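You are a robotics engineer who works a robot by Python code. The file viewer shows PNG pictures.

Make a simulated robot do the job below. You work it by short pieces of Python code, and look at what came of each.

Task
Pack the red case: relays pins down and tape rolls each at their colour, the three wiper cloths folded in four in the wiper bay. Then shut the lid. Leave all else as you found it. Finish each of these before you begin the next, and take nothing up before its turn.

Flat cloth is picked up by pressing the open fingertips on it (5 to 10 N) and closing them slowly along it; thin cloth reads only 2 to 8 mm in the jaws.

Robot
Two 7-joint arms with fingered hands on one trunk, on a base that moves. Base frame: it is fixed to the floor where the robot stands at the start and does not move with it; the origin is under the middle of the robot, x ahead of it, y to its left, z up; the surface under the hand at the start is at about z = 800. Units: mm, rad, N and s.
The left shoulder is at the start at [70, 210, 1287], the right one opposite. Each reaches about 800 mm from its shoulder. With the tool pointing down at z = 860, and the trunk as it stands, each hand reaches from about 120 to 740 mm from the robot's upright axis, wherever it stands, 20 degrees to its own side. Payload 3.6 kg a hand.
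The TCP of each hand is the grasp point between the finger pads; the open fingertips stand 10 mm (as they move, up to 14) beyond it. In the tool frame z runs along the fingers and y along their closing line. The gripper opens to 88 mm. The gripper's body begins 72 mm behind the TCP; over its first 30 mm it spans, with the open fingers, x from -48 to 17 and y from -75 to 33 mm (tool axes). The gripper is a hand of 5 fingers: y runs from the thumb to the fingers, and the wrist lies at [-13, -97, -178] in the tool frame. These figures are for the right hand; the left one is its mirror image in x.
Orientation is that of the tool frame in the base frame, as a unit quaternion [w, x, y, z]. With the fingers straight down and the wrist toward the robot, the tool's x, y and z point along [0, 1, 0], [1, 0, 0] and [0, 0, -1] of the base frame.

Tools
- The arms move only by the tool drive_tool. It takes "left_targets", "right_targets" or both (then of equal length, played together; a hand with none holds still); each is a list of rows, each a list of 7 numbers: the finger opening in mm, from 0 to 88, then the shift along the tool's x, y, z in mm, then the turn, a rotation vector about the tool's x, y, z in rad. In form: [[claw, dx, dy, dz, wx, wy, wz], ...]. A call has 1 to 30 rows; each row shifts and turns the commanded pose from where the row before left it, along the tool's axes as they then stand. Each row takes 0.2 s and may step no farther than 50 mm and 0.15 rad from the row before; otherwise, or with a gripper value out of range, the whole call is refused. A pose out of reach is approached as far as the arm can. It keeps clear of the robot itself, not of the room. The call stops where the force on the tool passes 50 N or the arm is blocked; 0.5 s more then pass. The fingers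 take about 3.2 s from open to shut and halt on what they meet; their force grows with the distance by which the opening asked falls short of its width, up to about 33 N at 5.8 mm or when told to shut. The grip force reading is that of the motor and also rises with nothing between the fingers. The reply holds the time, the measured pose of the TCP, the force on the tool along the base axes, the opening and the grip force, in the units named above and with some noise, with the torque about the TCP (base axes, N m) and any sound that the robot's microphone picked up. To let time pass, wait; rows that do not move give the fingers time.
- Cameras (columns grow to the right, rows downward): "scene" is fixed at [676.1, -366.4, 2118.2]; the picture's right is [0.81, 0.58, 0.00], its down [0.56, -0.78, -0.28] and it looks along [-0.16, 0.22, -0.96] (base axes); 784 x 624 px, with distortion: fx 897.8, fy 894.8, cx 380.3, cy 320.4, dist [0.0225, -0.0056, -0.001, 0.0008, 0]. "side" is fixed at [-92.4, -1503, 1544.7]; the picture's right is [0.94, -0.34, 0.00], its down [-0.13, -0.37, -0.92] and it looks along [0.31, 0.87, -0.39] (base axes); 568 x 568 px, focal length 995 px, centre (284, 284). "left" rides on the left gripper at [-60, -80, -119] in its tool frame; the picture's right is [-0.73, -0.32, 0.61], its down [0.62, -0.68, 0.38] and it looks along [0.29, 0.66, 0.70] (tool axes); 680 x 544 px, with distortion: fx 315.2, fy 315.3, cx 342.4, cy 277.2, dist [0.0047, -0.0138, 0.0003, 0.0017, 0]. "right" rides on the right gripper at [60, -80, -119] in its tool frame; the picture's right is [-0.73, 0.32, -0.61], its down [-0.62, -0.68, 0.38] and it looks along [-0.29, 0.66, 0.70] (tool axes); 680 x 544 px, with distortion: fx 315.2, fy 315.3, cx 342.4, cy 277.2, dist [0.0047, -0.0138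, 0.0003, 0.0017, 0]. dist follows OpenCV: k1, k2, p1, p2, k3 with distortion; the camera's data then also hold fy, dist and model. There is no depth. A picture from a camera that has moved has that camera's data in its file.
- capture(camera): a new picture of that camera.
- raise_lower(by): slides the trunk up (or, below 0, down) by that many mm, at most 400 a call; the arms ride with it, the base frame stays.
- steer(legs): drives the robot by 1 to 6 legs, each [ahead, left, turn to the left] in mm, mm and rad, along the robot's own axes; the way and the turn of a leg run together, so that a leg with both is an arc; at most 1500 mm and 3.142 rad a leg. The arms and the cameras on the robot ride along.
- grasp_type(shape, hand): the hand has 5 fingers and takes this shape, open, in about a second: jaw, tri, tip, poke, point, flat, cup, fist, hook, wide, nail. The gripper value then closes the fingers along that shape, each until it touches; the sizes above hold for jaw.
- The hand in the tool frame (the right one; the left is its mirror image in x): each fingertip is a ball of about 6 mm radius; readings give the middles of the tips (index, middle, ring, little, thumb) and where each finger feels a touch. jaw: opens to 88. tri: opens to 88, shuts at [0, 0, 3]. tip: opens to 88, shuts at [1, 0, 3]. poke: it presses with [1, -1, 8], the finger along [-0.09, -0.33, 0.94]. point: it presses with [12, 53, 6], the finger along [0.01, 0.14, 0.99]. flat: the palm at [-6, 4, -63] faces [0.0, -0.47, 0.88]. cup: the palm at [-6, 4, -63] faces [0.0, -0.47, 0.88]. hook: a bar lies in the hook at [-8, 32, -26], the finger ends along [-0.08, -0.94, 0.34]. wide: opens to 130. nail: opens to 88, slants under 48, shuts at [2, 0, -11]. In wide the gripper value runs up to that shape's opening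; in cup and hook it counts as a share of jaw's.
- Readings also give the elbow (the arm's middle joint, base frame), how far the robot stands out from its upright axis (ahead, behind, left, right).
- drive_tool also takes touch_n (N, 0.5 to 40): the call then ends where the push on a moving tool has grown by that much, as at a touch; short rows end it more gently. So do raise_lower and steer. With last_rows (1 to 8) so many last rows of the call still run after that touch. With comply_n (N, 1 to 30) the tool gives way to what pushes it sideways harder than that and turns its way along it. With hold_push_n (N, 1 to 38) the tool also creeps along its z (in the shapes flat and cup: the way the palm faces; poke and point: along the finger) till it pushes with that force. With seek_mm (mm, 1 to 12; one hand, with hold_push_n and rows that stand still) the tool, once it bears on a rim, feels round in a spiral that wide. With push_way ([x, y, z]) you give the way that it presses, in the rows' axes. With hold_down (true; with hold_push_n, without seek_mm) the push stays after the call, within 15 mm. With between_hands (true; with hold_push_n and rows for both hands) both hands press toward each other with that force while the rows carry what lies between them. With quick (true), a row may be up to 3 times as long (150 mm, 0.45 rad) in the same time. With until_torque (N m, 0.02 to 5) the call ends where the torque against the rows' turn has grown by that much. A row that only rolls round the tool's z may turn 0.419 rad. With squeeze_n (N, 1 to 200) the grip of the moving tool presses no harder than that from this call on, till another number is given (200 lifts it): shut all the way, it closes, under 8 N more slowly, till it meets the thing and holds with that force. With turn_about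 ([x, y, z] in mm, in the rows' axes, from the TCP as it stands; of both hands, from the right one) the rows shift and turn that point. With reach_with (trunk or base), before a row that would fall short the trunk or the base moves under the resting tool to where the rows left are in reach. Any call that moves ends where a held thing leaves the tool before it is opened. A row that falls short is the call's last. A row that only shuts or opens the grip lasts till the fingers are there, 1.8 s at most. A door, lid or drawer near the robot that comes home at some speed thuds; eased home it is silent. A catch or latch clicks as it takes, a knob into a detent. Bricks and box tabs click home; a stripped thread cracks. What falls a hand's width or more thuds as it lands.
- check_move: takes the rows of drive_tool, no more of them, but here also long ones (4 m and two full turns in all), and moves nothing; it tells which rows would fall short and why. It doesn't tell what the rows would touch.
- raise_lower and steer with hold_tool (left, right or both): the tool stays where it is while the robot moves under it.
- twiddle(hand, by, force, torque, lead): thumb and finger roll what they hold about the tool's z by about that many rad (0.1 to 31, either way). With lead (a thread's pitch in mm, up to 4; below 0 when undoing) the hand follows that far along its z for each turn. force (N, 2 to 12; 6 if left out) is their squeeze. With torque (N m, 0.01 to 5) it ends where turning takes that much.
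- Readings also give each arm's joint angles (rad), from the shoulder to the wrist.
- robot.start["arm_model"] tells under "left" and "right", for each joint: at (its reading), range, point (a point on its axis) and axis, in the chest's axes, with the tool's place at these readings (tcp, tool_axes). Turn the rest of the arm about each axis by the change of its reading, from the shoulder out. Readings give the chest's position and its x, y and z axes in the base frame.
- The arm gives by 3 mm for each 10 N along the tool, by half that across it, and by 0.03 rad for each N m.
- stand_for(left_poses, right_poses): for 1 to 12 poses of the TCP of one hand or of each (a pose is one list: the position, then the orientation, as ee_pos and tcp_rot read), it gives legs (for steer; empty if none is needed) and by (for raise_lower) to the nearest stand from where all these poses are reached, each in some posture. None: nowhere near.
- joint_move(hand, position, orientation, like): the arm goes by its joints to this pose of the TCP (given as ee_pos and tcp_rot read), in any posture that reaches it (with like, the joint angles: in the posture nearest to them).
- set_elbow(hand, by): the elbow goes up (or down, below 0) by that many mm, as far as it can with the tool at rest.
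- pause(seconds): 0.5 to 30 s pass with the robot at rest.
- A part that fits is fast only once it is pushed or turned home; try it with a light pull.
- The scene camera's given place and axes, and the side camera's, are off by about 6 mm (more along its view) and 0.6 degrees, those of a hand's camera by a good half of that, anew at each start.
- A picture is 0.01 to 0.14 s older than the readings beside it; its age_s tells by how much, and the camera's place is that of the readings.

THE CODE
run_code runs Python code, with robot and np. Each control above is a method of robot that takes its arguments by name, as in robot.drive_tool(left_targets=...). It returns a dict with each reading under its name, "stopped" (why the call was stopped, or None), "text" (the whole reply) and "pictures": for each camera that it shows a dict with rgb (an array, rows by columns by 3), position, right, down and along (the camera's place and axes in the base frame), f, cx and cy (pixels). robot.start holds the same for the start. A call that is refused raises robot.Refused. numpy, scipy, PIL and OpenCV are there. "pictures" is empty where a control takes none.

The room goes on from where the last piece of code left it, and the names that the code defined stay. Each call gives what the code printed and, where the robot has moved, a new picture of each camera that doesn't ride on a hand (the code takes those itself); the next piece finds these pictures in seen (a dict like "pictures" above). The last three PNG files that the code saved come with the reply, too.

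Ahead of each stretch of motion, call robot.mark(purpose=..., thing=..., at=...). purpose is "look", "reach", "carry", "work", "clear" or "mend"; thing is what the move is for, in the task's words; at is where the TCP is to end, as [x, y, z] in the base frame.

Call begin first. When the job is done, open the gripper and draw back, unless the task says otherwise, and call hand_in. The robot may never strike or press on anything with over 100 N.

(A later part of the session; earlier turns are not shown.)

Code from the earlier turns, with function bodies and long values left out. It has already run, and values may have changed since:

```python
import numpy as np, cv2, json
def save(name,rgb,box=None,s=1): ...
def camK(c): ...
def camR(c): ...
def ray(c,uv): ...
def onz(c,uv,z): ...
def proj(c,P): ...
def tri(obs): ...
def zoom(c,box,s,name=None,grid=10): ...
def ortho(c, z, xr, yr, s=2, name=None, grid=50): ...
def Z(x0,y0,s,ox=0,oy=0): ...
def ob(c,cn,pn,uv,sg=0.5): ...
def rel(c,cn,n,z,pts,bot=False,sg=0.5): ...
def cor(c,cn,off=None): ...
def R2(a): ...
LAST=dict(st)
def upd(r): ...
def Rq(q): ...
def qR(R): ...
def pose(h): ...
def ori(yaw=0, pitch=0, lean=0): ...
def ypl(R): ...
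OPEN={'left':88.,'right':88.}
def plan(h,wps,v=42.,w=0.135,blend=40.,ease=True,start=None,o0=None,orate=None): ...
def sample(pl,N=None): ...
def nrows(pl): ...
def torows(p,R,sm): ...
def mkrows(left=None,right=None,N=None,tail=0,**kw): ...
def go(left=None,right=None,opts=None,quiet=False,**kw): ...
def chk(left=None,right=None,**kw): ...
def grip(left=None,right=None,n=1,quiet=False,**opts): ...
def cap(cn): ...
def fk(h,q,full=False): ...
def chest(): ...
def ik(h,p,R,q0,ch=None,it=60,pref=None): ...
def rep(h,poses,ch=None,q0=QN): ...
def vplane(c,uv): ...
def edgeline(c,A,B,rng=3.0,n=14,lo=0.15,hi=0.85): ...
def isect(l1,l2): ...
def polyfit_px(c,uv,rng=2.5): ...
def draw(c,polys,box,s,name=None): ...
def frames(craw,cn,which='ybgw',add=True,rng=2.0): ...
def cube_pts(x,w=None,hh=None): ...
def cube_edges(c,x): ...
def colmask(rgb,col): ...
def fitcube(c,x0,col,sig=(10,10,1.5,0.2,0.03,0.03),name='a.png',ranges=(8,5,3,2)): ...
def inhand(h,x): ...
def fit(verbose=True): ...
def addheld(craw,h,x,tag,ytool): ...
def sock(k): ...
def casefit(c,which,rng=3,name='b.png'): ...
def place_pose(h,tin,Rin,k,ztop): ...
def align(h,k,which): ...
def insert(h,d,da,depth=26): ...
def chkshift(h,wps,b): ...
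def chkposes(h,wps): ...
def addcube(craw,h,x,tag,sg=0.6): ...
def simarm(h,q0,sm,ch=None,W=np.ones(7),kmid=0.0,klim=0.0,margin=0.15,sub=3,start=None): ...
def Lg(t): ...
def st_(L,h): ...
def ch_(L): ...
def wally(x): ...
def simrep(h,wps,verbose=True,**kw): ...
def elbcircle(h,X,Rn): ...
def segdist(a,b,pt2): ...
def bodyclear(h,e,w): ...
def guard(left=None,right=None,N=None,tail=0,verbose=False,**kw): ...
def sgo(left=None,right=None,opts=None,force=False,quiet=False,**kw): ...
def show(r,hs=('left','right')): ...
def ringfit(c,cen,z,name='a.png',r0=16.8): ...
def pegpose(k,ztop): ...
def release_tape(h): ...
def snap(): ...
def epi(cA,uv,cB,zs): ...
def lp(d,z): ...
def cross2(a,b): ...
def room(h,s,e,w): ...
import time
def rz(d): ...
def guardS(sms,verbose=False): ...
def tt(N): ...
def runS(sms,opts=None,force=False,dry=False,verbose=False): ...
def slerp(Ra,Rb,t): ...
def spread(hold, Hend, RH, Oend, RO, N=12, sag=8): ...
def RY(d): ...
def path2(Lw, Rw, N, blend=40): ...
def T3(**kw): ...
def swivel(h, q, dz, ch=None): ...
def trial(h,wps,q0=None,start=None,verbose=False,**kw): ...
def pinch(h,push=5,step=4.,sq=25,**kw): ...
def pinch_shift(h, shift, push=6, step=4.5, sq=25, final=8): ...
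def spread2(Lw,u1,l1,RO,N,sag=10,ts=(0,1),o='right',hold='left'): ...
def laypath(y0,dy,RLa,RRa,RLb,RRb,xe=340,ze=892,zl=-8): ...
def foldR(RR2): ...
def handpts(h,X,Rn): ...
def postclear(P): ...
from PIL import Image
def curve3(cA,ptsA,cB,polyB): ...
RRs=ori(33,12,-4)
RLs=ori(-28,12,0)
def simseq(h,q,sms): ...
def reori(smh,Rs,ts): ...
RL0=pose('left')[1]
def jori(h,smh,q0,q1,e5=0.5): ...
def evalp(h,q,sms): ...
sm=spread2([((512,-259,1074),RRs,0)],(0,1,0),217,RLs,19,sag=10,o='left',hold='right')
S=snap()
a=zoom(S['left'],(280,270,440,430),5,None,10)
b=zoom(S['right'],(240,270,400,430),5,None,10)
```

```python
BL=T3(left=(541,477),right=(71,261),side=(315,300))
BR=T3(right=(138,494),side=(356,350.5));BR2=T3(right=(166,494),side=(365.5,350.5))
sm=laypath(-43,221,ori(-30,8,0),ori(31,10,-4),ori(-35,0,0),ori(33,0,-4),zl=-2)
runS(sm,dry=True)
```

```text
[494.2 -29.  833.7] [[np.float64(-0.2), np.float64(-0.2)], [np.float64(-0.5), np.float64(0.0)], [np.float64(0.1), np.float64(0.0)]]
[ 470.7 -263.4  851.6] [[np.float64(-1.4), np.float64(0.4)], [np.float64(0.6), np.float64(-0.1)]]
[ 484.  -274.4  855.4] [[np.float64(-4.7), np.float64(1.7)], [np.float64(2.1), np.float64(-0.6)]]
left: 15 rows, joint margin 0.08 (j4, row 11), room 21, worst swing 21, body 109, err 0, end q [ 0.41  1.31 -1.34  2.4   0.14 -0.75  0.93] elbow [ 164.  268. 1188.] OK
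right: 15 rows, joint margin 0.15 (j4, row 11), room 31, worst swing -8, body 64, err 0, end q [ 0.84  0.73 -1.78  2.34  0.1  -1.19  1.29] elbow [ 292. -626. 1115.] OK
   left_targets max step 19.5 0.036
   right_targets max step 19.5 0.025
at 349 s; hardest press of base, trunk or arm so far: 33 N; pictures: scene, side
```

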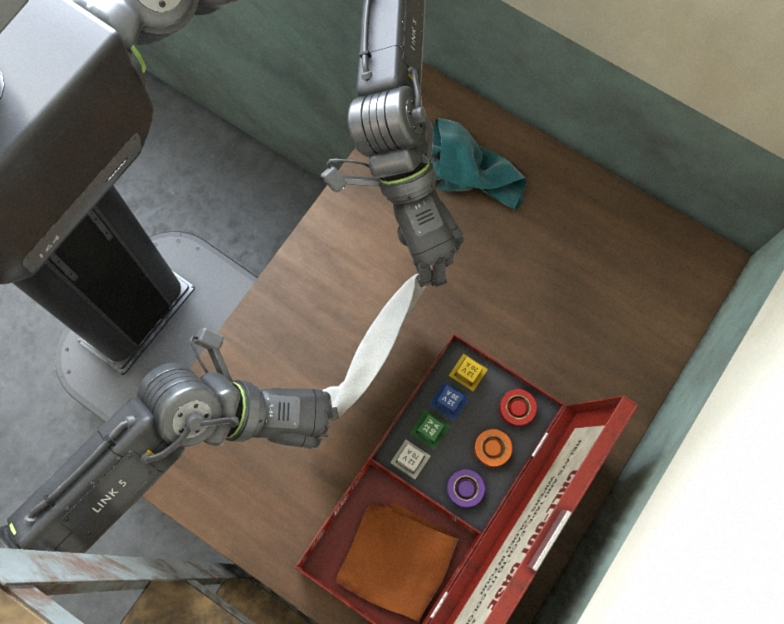

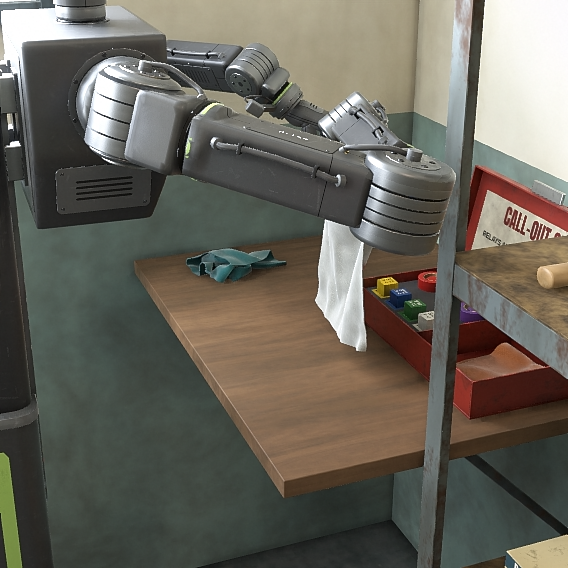

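```python
RLa,RRa,RLb,RRb=ori(-30,8,0),ori(31,10,-4),ori(-35,0,0),ori(33,0,-4)
y0=-43;dy=221
Lw=[((518,y0,1040),RLa,0),((456,y0,1005),slerp(RLa,RLb,.4),0),((390,y0,944),slerp(RLa,RLb,.8),0),((343,y0,892),RLb,0)]
Rw=[((522,y0-dy,1028),RRa,0),((460,y0-dy,995),slerp(RRa,RRb,.4),0),((394,y0-dy,936),slerp(RRa,RRb,.8),0),((346,y0-dy,886),RRb,0)]
robot.mark(purpose='work',thing='white wiper cloth (lay flat for the first fold)',at=[343,y0,892])
runS(path2(Lw,Rw,15,blend=25))
time.sleep(0.7);S=snap()
Image.fromarray(S['left']['rgb']).resize((1020,816)).save('l.png');Image.fromarray(S['right']['rgb']).resize((1020,816)).save('r.png')
ortho(S['scene'],803,(280,600),(-340,40),2.5,'s.png')
```

```text
left: 15 rows, joint margin 0.08 (j4, row 11), room 21, worst swing 21, body 110, err 0, end q [ 0.42  1.31 -1.34  2.41  0.15 -0.75  0.93] elbow [ 164.  268. 1189.] OK
right: 15 rows, joint margin 0.18 (j4, row 11), room 28, worst swing -9, body 71, err 0, end q [ 0.83  0.73 -1.77  2.31  0.1  -1.16  1.28] elbow [ 291. -626. 1113.] OK
   left_targets max step 20.2 0.033
   right_targets max step 20.2 0.023
left t 352.9 [343.5 -42.  891.9] [-35.33  -0.1   -0.05] F [-0.2, -0.4, 0.8] open 4.5 grip 10.0 touch None
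right t 352.9 [ 345.9 -263.5  886.3] [32.72 -0.04 -3.9 ] F [1.0, -0.7, 0.4] open 0.0 grip 8.9 touch None
   elbows [161.0, 268.0, 1189.0] [289.0, -626.0, 1110.0]
at 353 s; hardest press of base, trunk or arm so far: 33 N; pictures: scene, side, l.png, r.png, s.png
```

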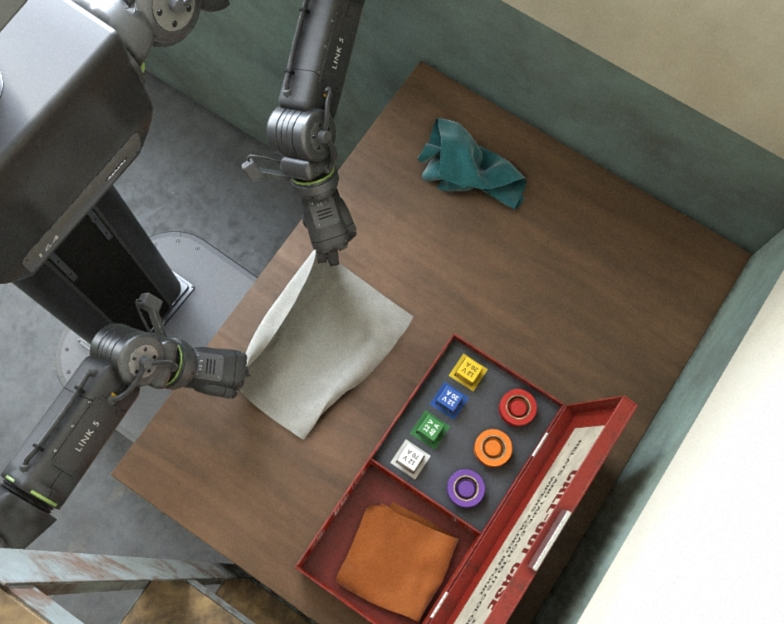

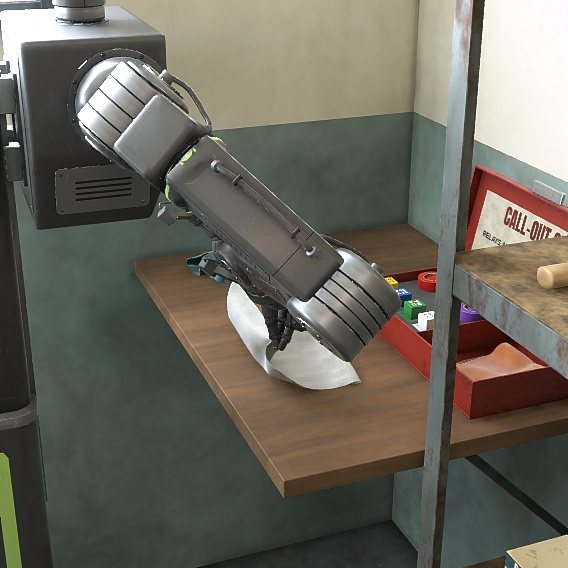

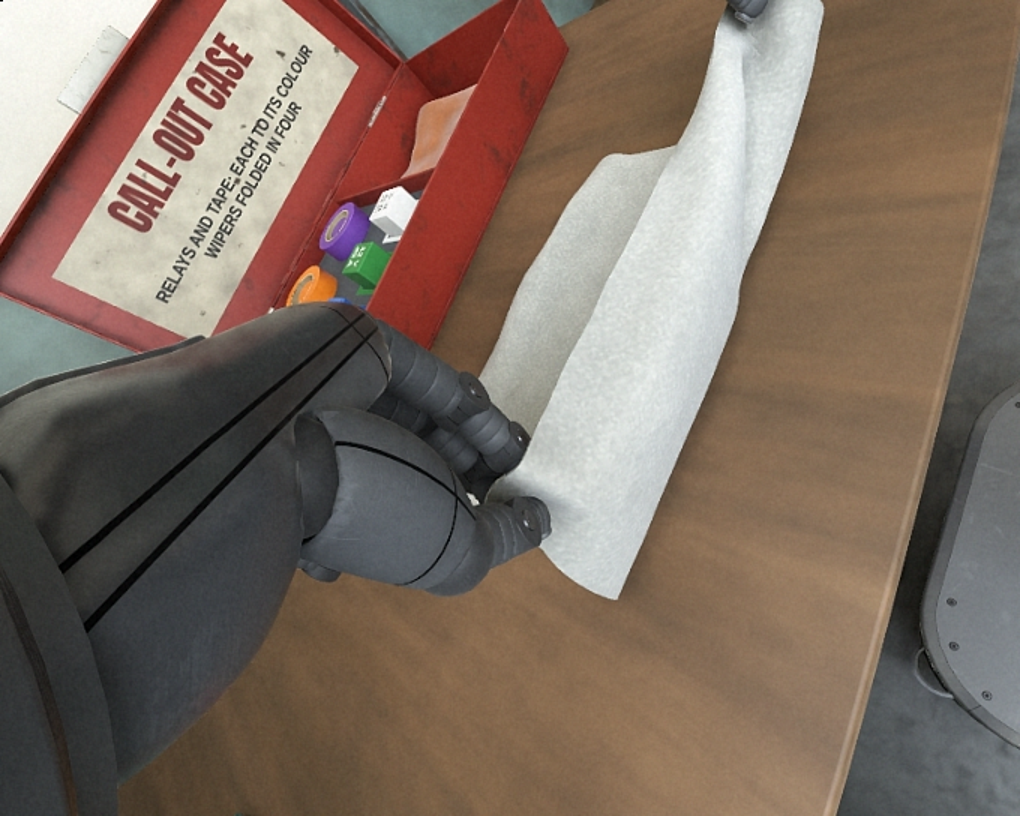

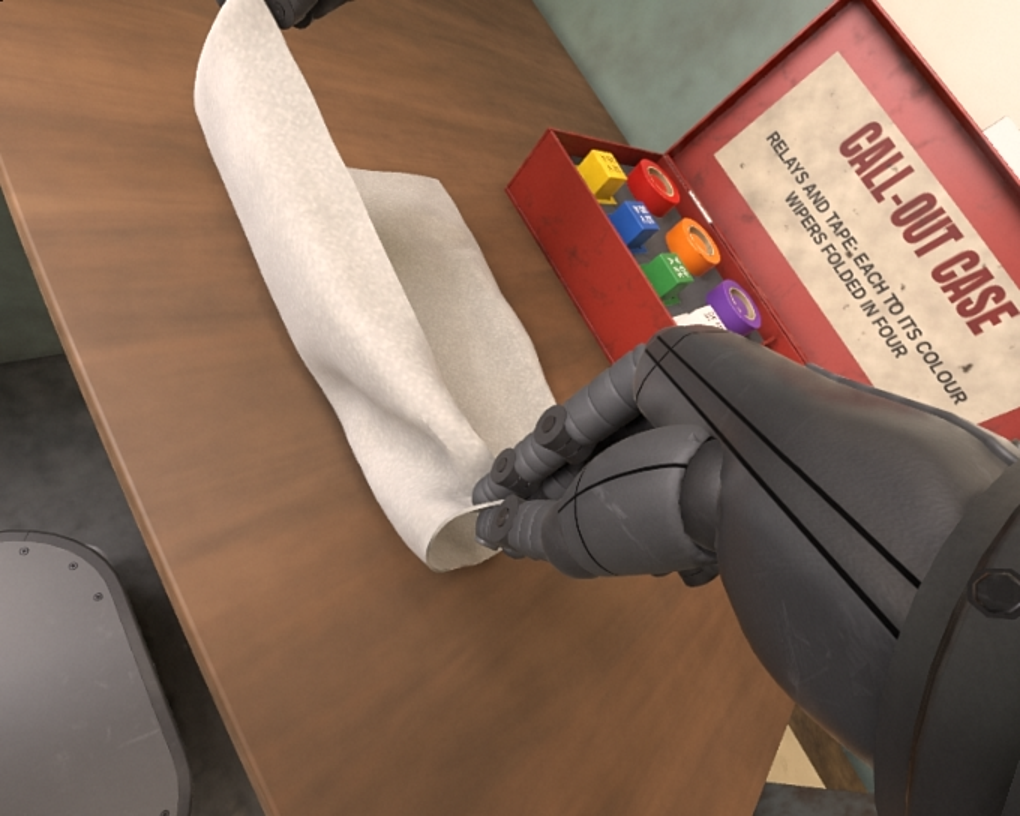

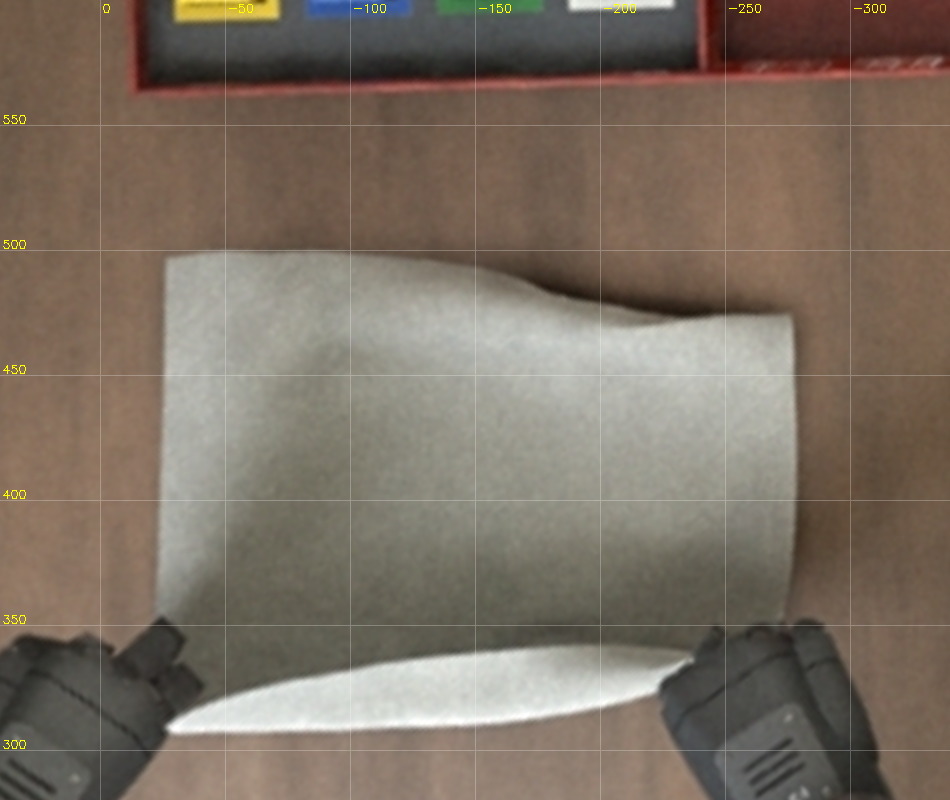

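```python
a=zoom(S['side'],(300,350,380,400),10,None,10);b=zoom(S['scene'],(280,400,360,450),10,None,10)
Image.fromarray(np.hstack([a,b])).save('c.png')
FR=T3(scene=(303.5,438),left=(406,103),side=(359.5,381))
FL=T3(scene=(413,317),right=(293,119))
print(curve3('left',[(395,112),(377,140),(357,172),(345,190),(330,230)],'scene',[(303.5,438),(318,420),(333,400),(352,389),(375,370),(413,317)]))
```

```text
[ 470.6 -277.3  804.9] [[np.float64(-2.8), np.float64(0.3)], [np.float64(-3.9), np.float64(2.7)], [np.float64(-0.3), np.float64(0.4)]]
[497.3 -27.1 802.9] [[np.float64(0.0), np.float64(-0.2)], [np.float64(0.2), np.float64(0.2)]]
(395, 112) [306.4 434.4] [ 474.  -268.1  807.2] 0.3
(377, 140) [322.6 413.9] [ 476.  -230.   811.9] 0.0
(357, 172) [341.3 395.2] [ 482.1 -191.3  813.3] 0.1
(345, 190) [353.5 387.8] [ 489.8 -171.5  811.5] 0.1
(330, 230) [374.3 370.6] [ 498.1 -130.3  800.7] 0.3
[[ 474.02789984 -268.11266085  807.17543199]
 [ 476.03823039 -229.95230655  811.93002897]
 [ 482.0776839  -191.31650219  813.31552881]
 [ 489.78836865 -171.5458317   811.48532648]
 [ 498.10474802 -130.33754882  800.70246616]]
at 353 s; hardest press of base, trunk or arm so far: 33 N; pictures: c.png
```

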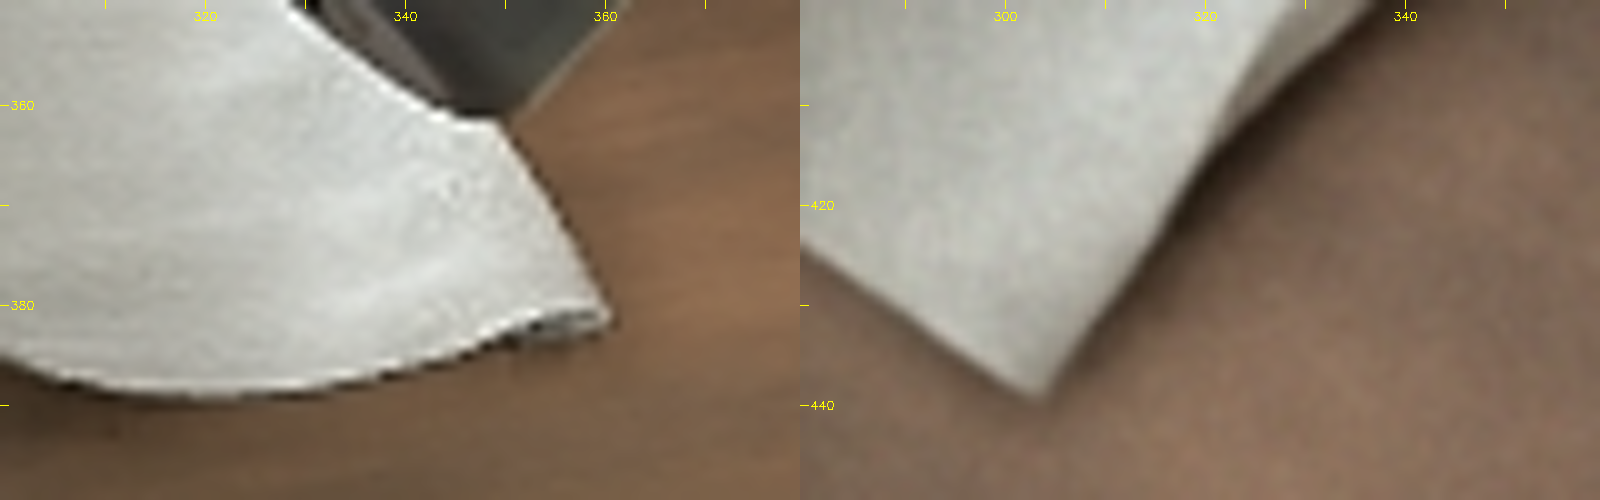

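```python
RLe,RRe=ori(-22,-14,0),ori(14,-10,-11)
RLb,RRb=pose('left')[1],pose('right')[1]
Lw=[((390,-42,886),slerp(RLb,RLe,.35),0),((444,-42,861),slerp(RLb,RLe,.75),0),((476,-42,821),RLe,0)]
Rw=[((386,-264,882),slerp(RRb,RRe,.35),0),((436,-264,860),slerp(RRb,RRe,.75),0),((466,-264,822),RRe,0)]
robot.mark(purpose='work',thing='white wiper cloth (first fold)',at=[476,-42,821])
runS(path2(Lw,Rw,11,blend=25))
time.sleep(0.5);S=snap()
Image.fromarray(S['left']['rgb']).resize((1020,816)).save('l.png');Image.fromarray(S['right']['rgb']).resize((1020,816)).save('r.png')
ortho(S['scene'],806,(280,600),(-340,40),2.5,'s.png')
```

```text
left: 11 rows, joint margin 0.13 (j4, row 1), room 25, worst swing 25, body 118, err 0, end q [ 0.67  0.88 -1.3   1.8   0.66 -0.95  0.68] elbow [ 254.  197. 1118.] OK
right: 11 rows, joint margin 0.23 (j4, row 1), room 55, worst swing -10, body 79, err 0, end q [ 0.86  0.57 -1.61  1.76  0.48 -0.95  1.32] elbow [ 319. -584. 1106.] OK
   left_targets max step 16.4 0.041
   right_targets max step 15.5 0.049
left t 355.6 [476.4 -41.2 821.8] [-22.15 -13.86  -0.19] F [-0.8, -0.4, -1.1] open 4.5 grip 10.0 touch None
right t 355.6 [ 465.2 -263.4  821.2] [ 14.41 -10.12 -10.97] F [0.8, -0.6, 0.7] open 0.0 grip 9.4 touch None
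   elbows [255.0, 199.0, 1121.0] [319.0, -585.0, 1106.0]
at 356 s; hardest press of base, trunk or arm so far: 33 N; pictures: scene, side, l.png, r.png, s.png
```

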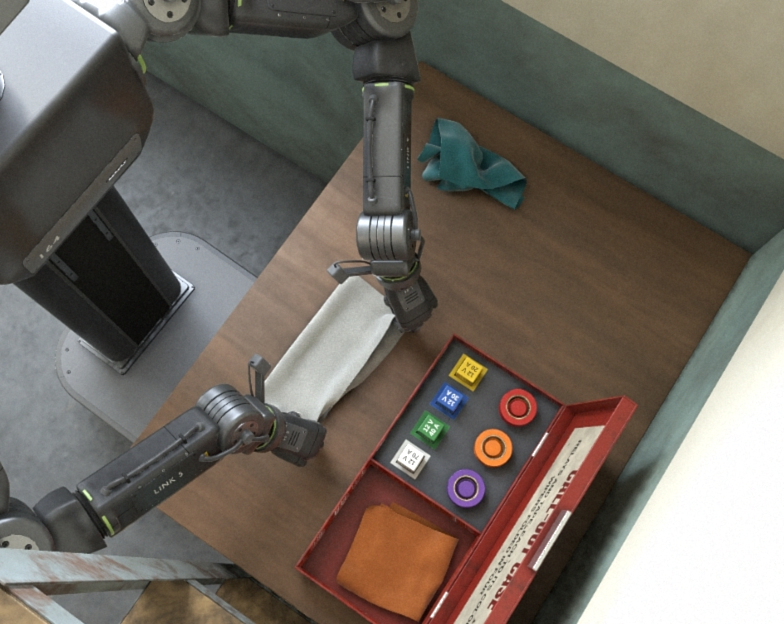

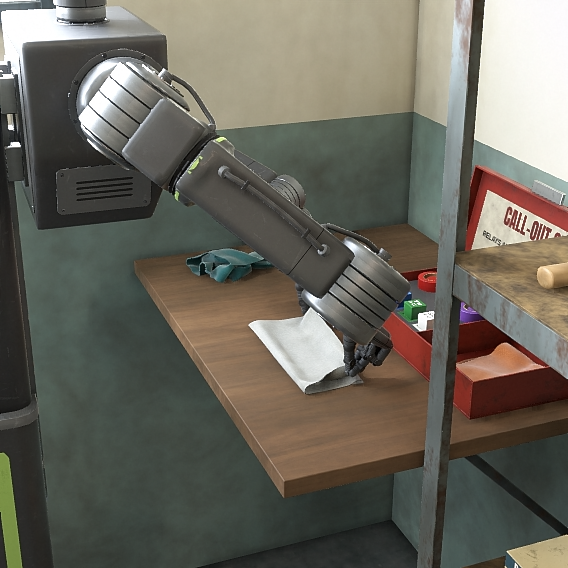

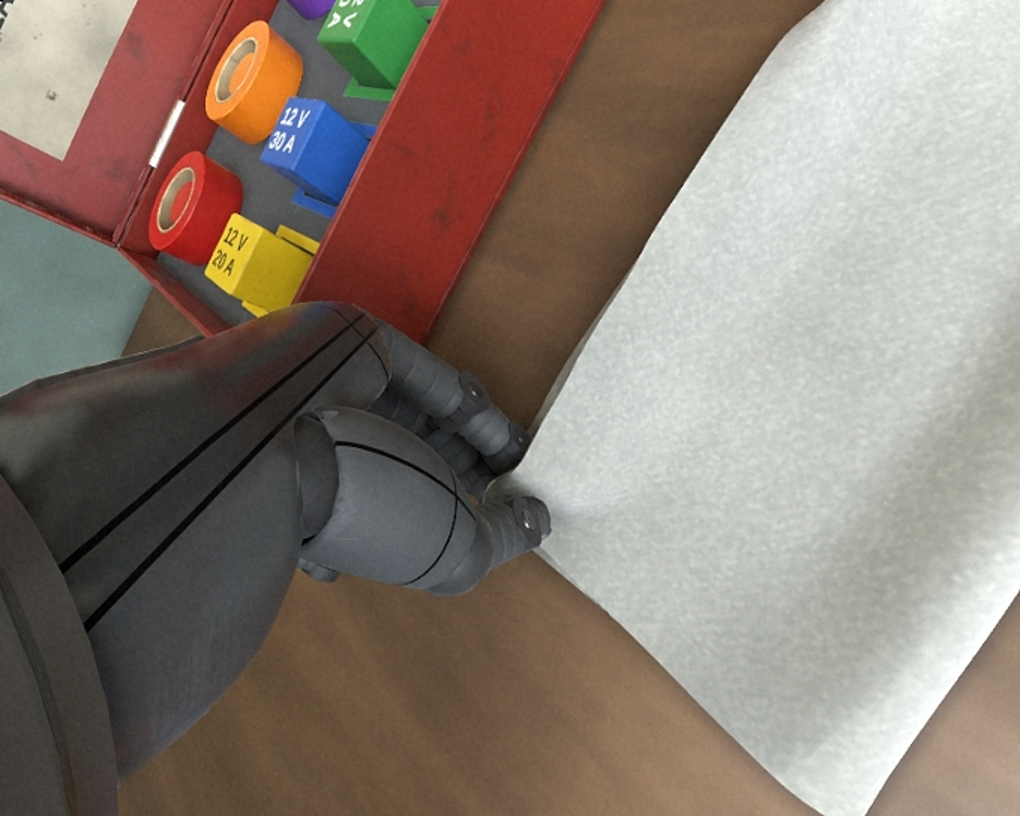

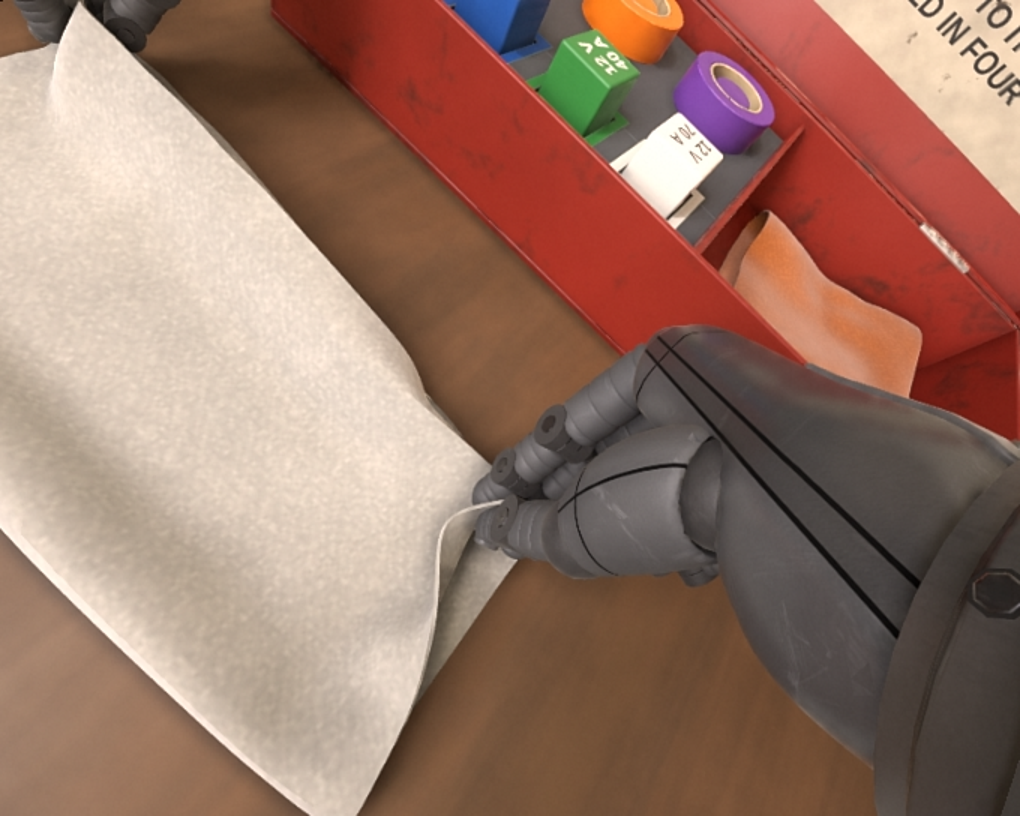

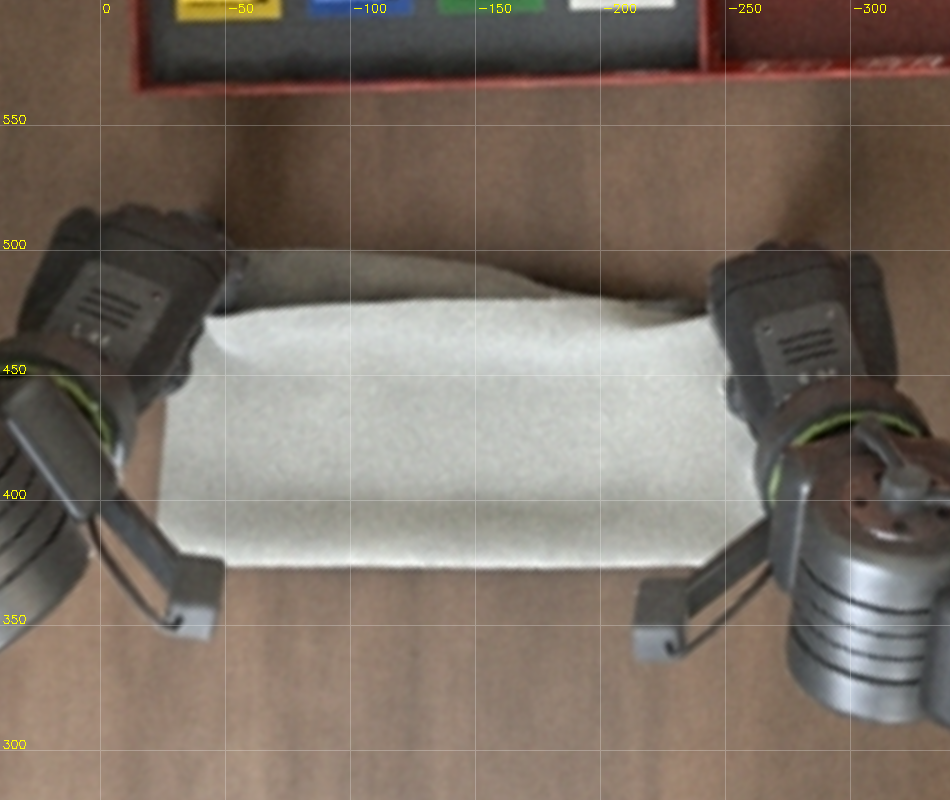

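```python
robot.mark(purpose='clear',thing='white wiper cloth (let go of the folded hem)',at=[484,-42,822])
sgo(left=[((483,-41,821),RLe,14),((485,-41,823),RLe,26)],right=[((466,-264,822),ori(22,-7,-11),10),((466,-265,823),ori(26,-6,-11),16)],orate=6)
r=upd(robot.grasp_type(shape='tip',hand='right'));print(r['text'][:200]);print(LAST['right_fingertips'],LAST['right_opening']);OPEN['right']=88
S=snap()
Image.fromarray(S['left']['rgb']).resize((1020,816)).save('l.png');Image.fromarray(S['right']['rgb']).resize((1020,816)).save('r.png')
ortho(S['scene'],806,(280,600),(-340,40),2.5,'s.png')
```

```text
left: 6 rows, joint margin 0.47 (j6, row 1), room 95, worst swing 95, body 131, err 0, end q [ 0.7   0.87 -1.32  1.78  0.68 -0.94  0.67] elbow [ 261.  196. 1121.] OK
right: 6 rows, joint margin 0.49 (j6, row 1), room 49, worst swing -8, body 103, err 0, end q [ 0.91  0.61 -1.68  1.77  0.5  -0.79  1.15] elbow [ 322. -594. 1117.] OK
left t 357.1 [484.9 -41.  821.9] [-21.57 -14.02  -0.23] F [0.0, -0.4, -0.5] open 25.8 grip 0.1 touch None
right t 357.1 [ 466.6 -264.8  822.5] [ 25.58  -6.07 -11.13] F [0.7, -0.7, 0.1] open 15.4 grip 0.1 touch None
   elbows [259.0, 196.0, 1120.0] [323.0, -595.0, 1118.0]
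t: 358.0
left_ee_pos: [485.0, -41.2, 822.0]
left_tcp_rot: [-0.101, 0.821, 0.558, -0.067]
left_force: [-0.1, -0.6, -0.4]
left_moment: [0.05, 0.01, 0.04]
left_opening: 25.8
left_gripper_force: 0.2
left_
[[-0.4, 47.0, 2.9], [-7.9, -3.0, -37.9], [-20.9, -6.4, -47.1], [-31.1, -7.5, -52.2], [0.1, -50.0, 1.0]] 84.3
at 358 s; hardest press of base, trunk or arm so far: 33 N; pictures: scene, side, l.png, r.png, s.png
```

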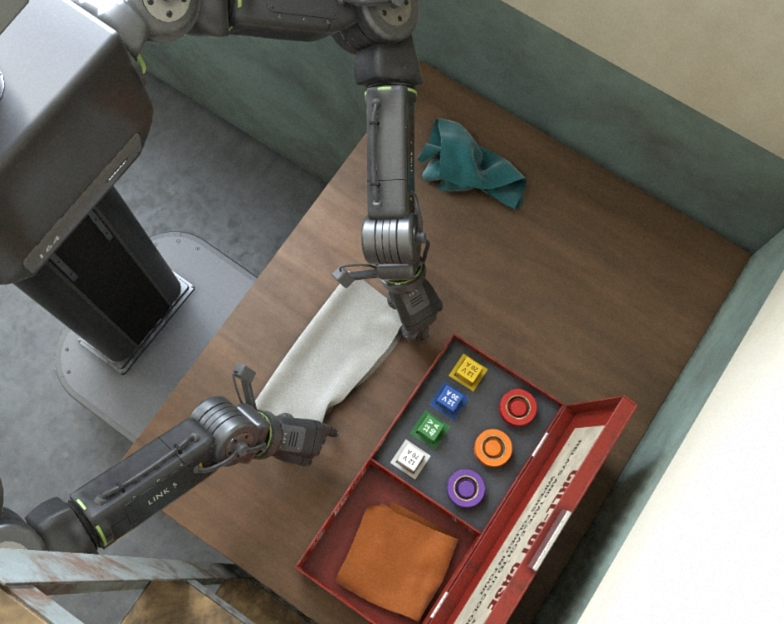

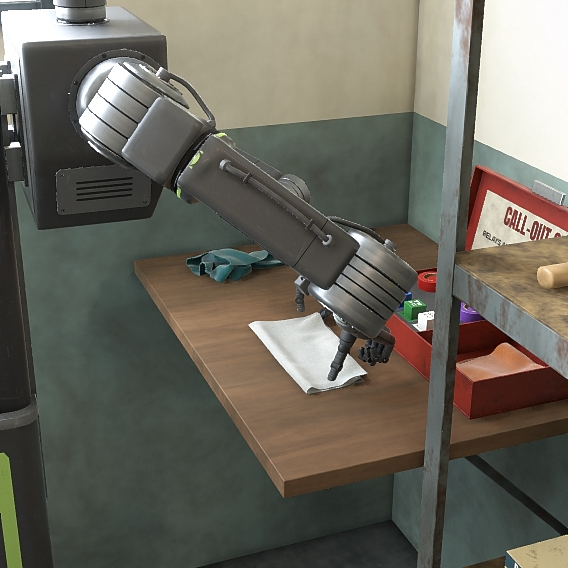

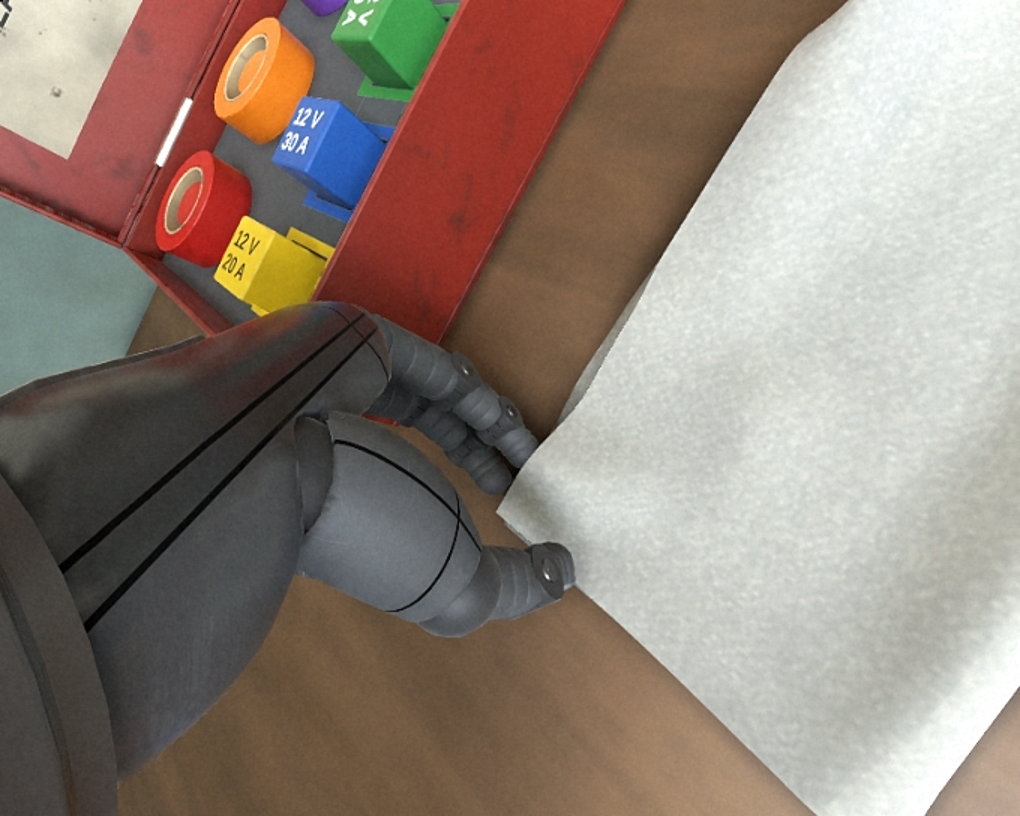

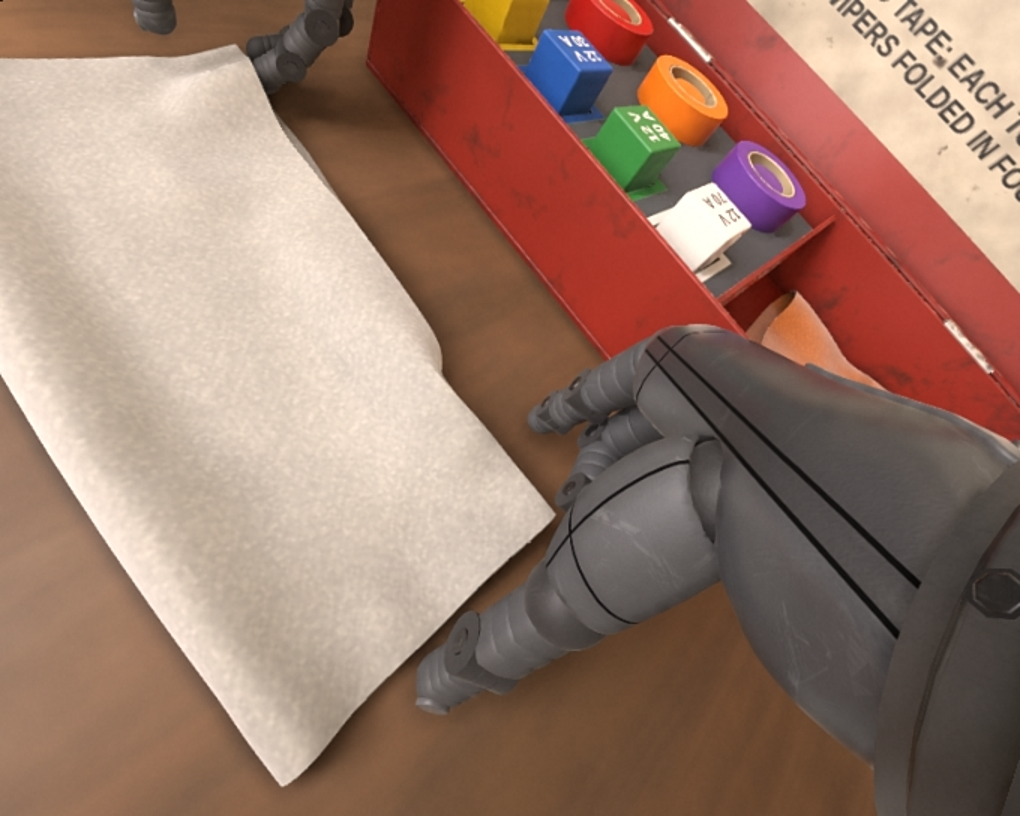

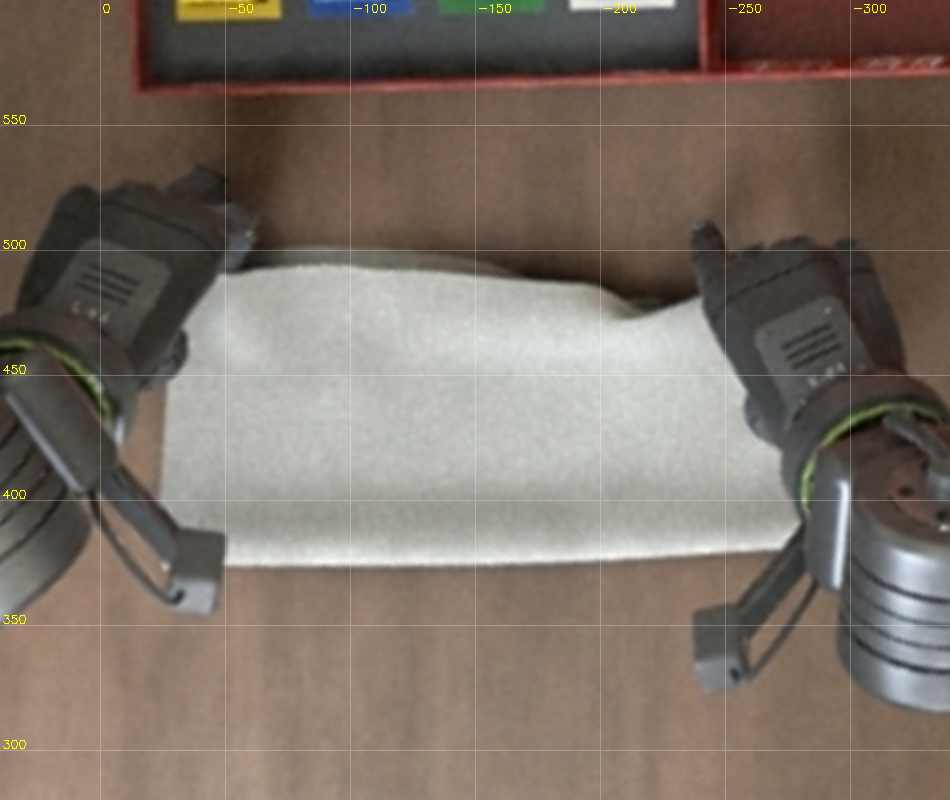

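```python
Rc=ori(-88,0,0)
robot.mark(purpose='reach',thing='white wiper cloth (middle of the folded strip)',at=[434,-145,832])
sgo(left=[((491,-40,846),ori(-24,-10),28),((462,-95,862),ori(-60,-4),34),((434,-145,846),Rc,36),((434,-145,832),Rc,36)],
    right=[((463,-272,850),ori(26,-5,-11),70),((385,-385,900),ori(20,0,-10),40)],blend=20)
S=snap()
Image.fromarray(S['left']['rgb']).resize((1020,816)).save('l.png');Image.fromarray(S['right']['rgb']).resize((1020,816)).save('r.png')
ortho(S['scene'],806,(280,600),(-340,40),2.5,'s.png')
print(LAST['left_fingertips'])
```

```text
left: 11 rows, joint margin 0.50 (j6, row 1), room 84, worst swing 84, body 124, err 0, end q [ 0.87  0.78 -1.56  1.75  1.42 -0.66 -0.74] elbow [ 296.  175. 1130.] OK
right: 11 rows, joint margin 0.18 (j4, row 11), room 47, worst swing -12, body 110, err 0, end q [ 0.83  1.18 -1.66  2.34  0.2  -0.82  1.33] elbow [ 217. -714. 1184.] OK
left t 360.9 [ 434.  -144.5  832.2] [-88.05  -0.12   0.34] F [-0.3, -0.7, 0.7] open 34.7 grip 0.0 touch None
right t 360.9 [ 384.8 -385.6  899.9] [ 2.029e+01  1.000e-02 -1.022e+01] F [1.0, -0.6, 0.3] open 38.4 grip 0.1 touch None
   elbows [295.0, 174.9, 1131.0] [212.0, -715.0, 1182.0]
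[[-7.1, 22.7, 2.7], [6.9, 23.6, 3.2], [21.2, -6.4, -47.2], [30.9, -7.1, -51.8], [0.3, -24.3, 2.1]]
at 361 s; hardest press of base, trunk or arm so far: 33 N; pictures: scene, side, l.png, r.png, s.png
```

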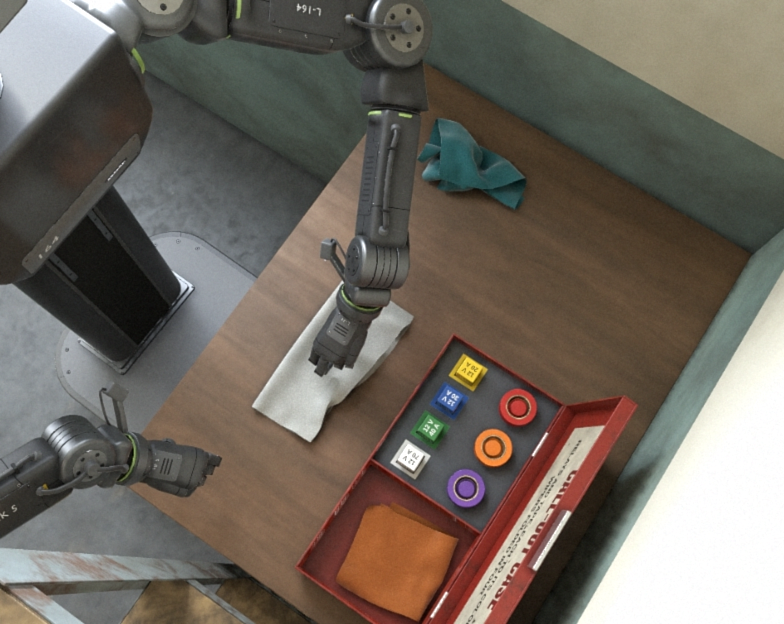

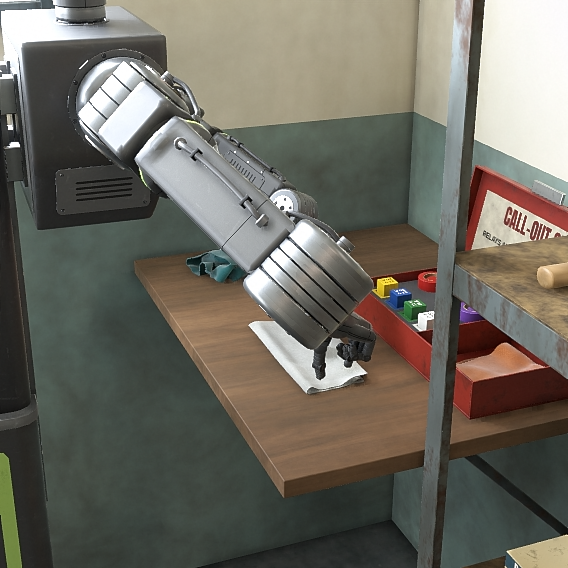

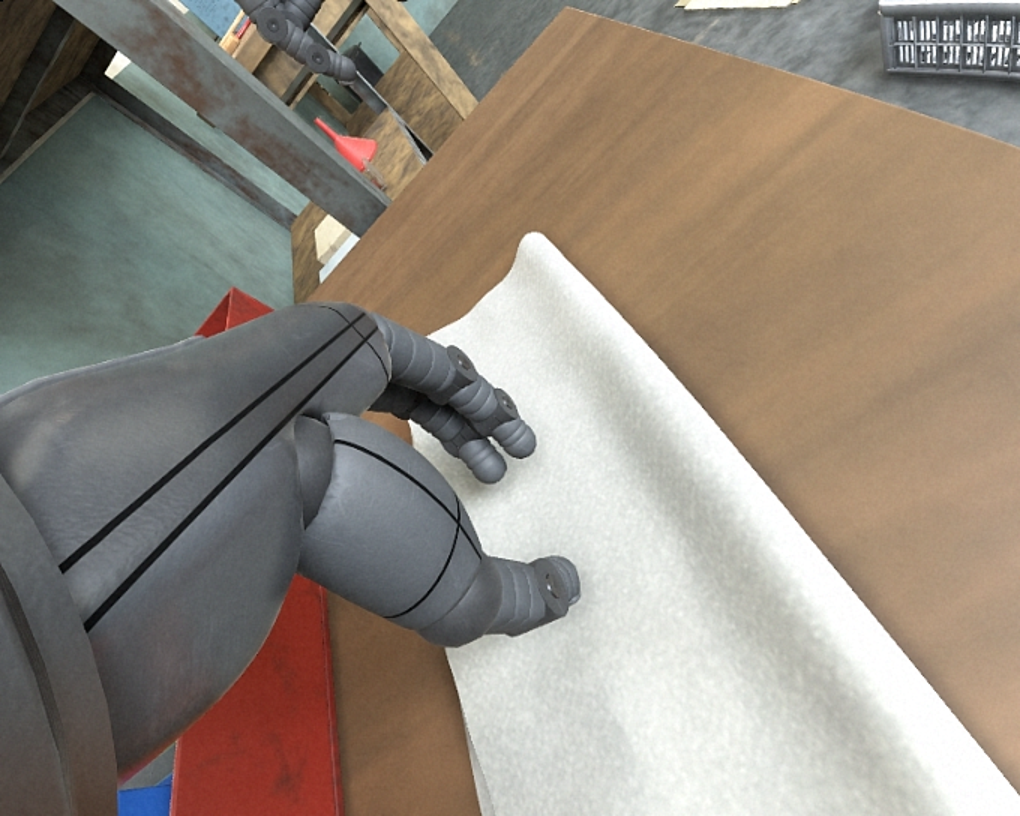

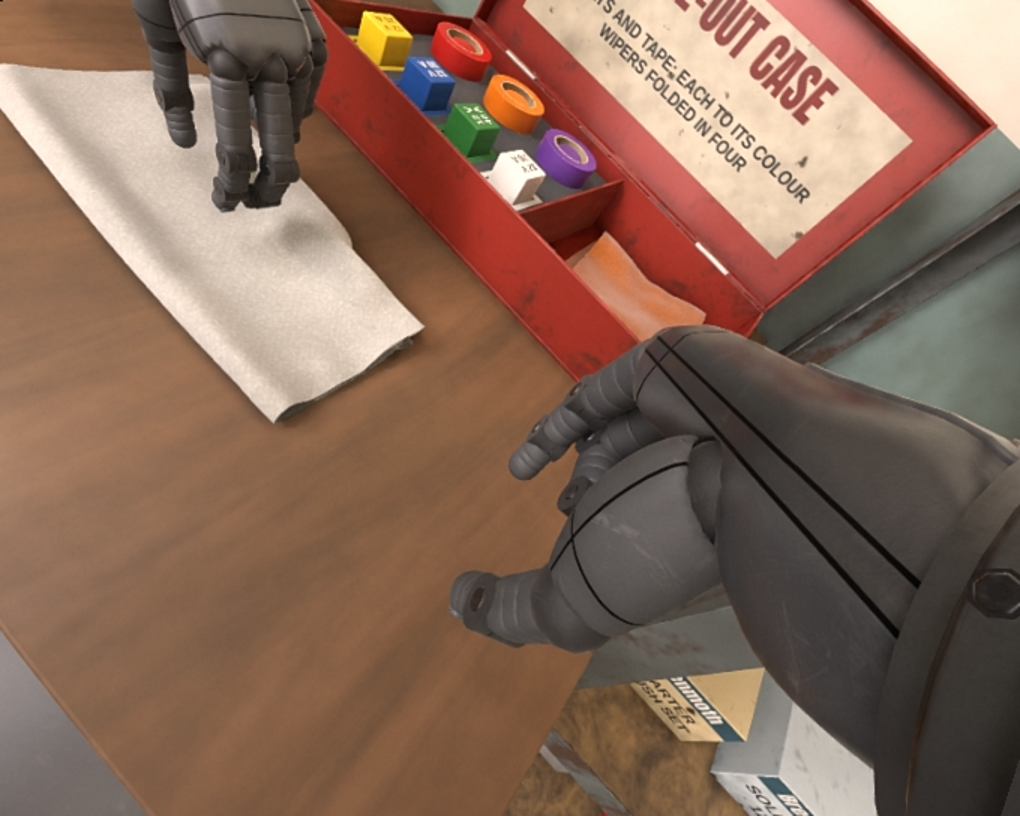

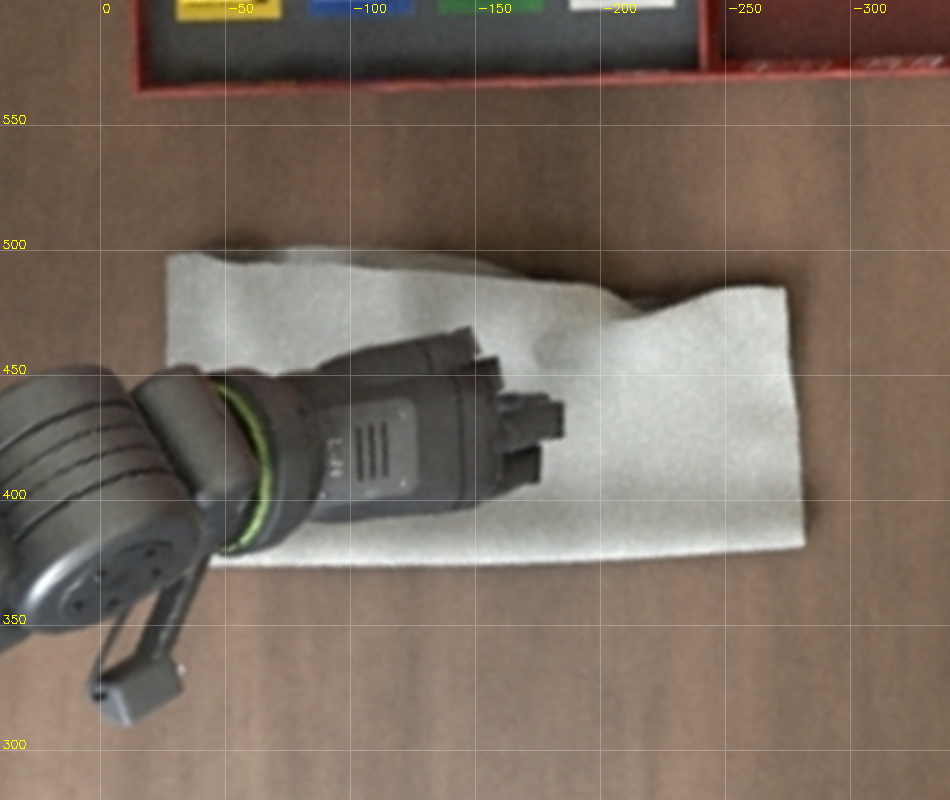

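```python
robot.mark(purpose='reach',thing='white wiper cloth (pinch the middle of the strip)',at=[434,-145,812])
r=upd(robot.drive_tool(left_targets=[[36,0,0,8,0,0,0],[36,0,0,6,0,0,0]]+[[36,0,0,0,0,0,0]]*4,hold_push_n=6));show(r,['left'])
pinch('left',6,step=4.5,sq=22)
print(LAST['left_fingertips'])
p,R=pose('left')
robot.mark(purpose='work',thing='white wiper cloth (second fold, by lifting its middle)',at=[434,-146,850])
sgo(left=[((434,-146,852),Rc,0)],v=14)
S=snap()
Image.fromarray(S['left']['rgb']).resize((1020,816)).save('l.png');Image.fromarray(S['right']['rgb']).resize((1020,816)).save('r.png')
ortho(S['scene'],806,(280,600),(-340,40),2.5,'s.png')
```

```text
left t 362.2 [ 433.7 -144.7  811.5] [-87.94  -0.12   0.23] F [-0.3, -0.2, 2.9] open 35.0 grip 0.1 touch None
STOPPED: stopped in row 1 (left hand): the held thing left the tool; the commanded pose is now the measured one
left t 363.4 [ 434.1 -145.2  810.7] [-87.94  -0.12   0.23] F [-1.1, 1.1, 5.4] open 29.4 grip 0.0 touch None
left t 367.4 [ 433.6 -145.7  810.2] [-8.794e+01 -1.000e-02  3.400e-01] F [-1.3, 0.0, 6.5] open 6.7 grip 22.1 touch None
[[-6.1, 8.6, 2.9], [9.1, 6.4, 1.8], [21.8, -4.1, -54.5], [30.6, -4.8, -58.8], [0.2, -3.4, 0.6]]
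left: 5 rows, joint margin 0.72 (j4, row 5), room 115, worst swing 115, body 121, err 0, end q [ 0.9   0.81 -1.54  1.8   1.42 -0.69 -0.7 ] elbow [ 295.  179. 1139.] OK
left t 368.7 [ 434.4 -145.1  849.7] [-87.94  -0.23   0.22] F [0.5, -0.6, 0.2] open 6.4 grip 21.6 touch None
   elbows [294.0, 180.0, 1137.0] [213.0, -715.0, 1182.0]
at 369 s; hardest press of base, trunk or arm so far: 33 N; pictures: scene, side, l.png, r.png, s.png
```

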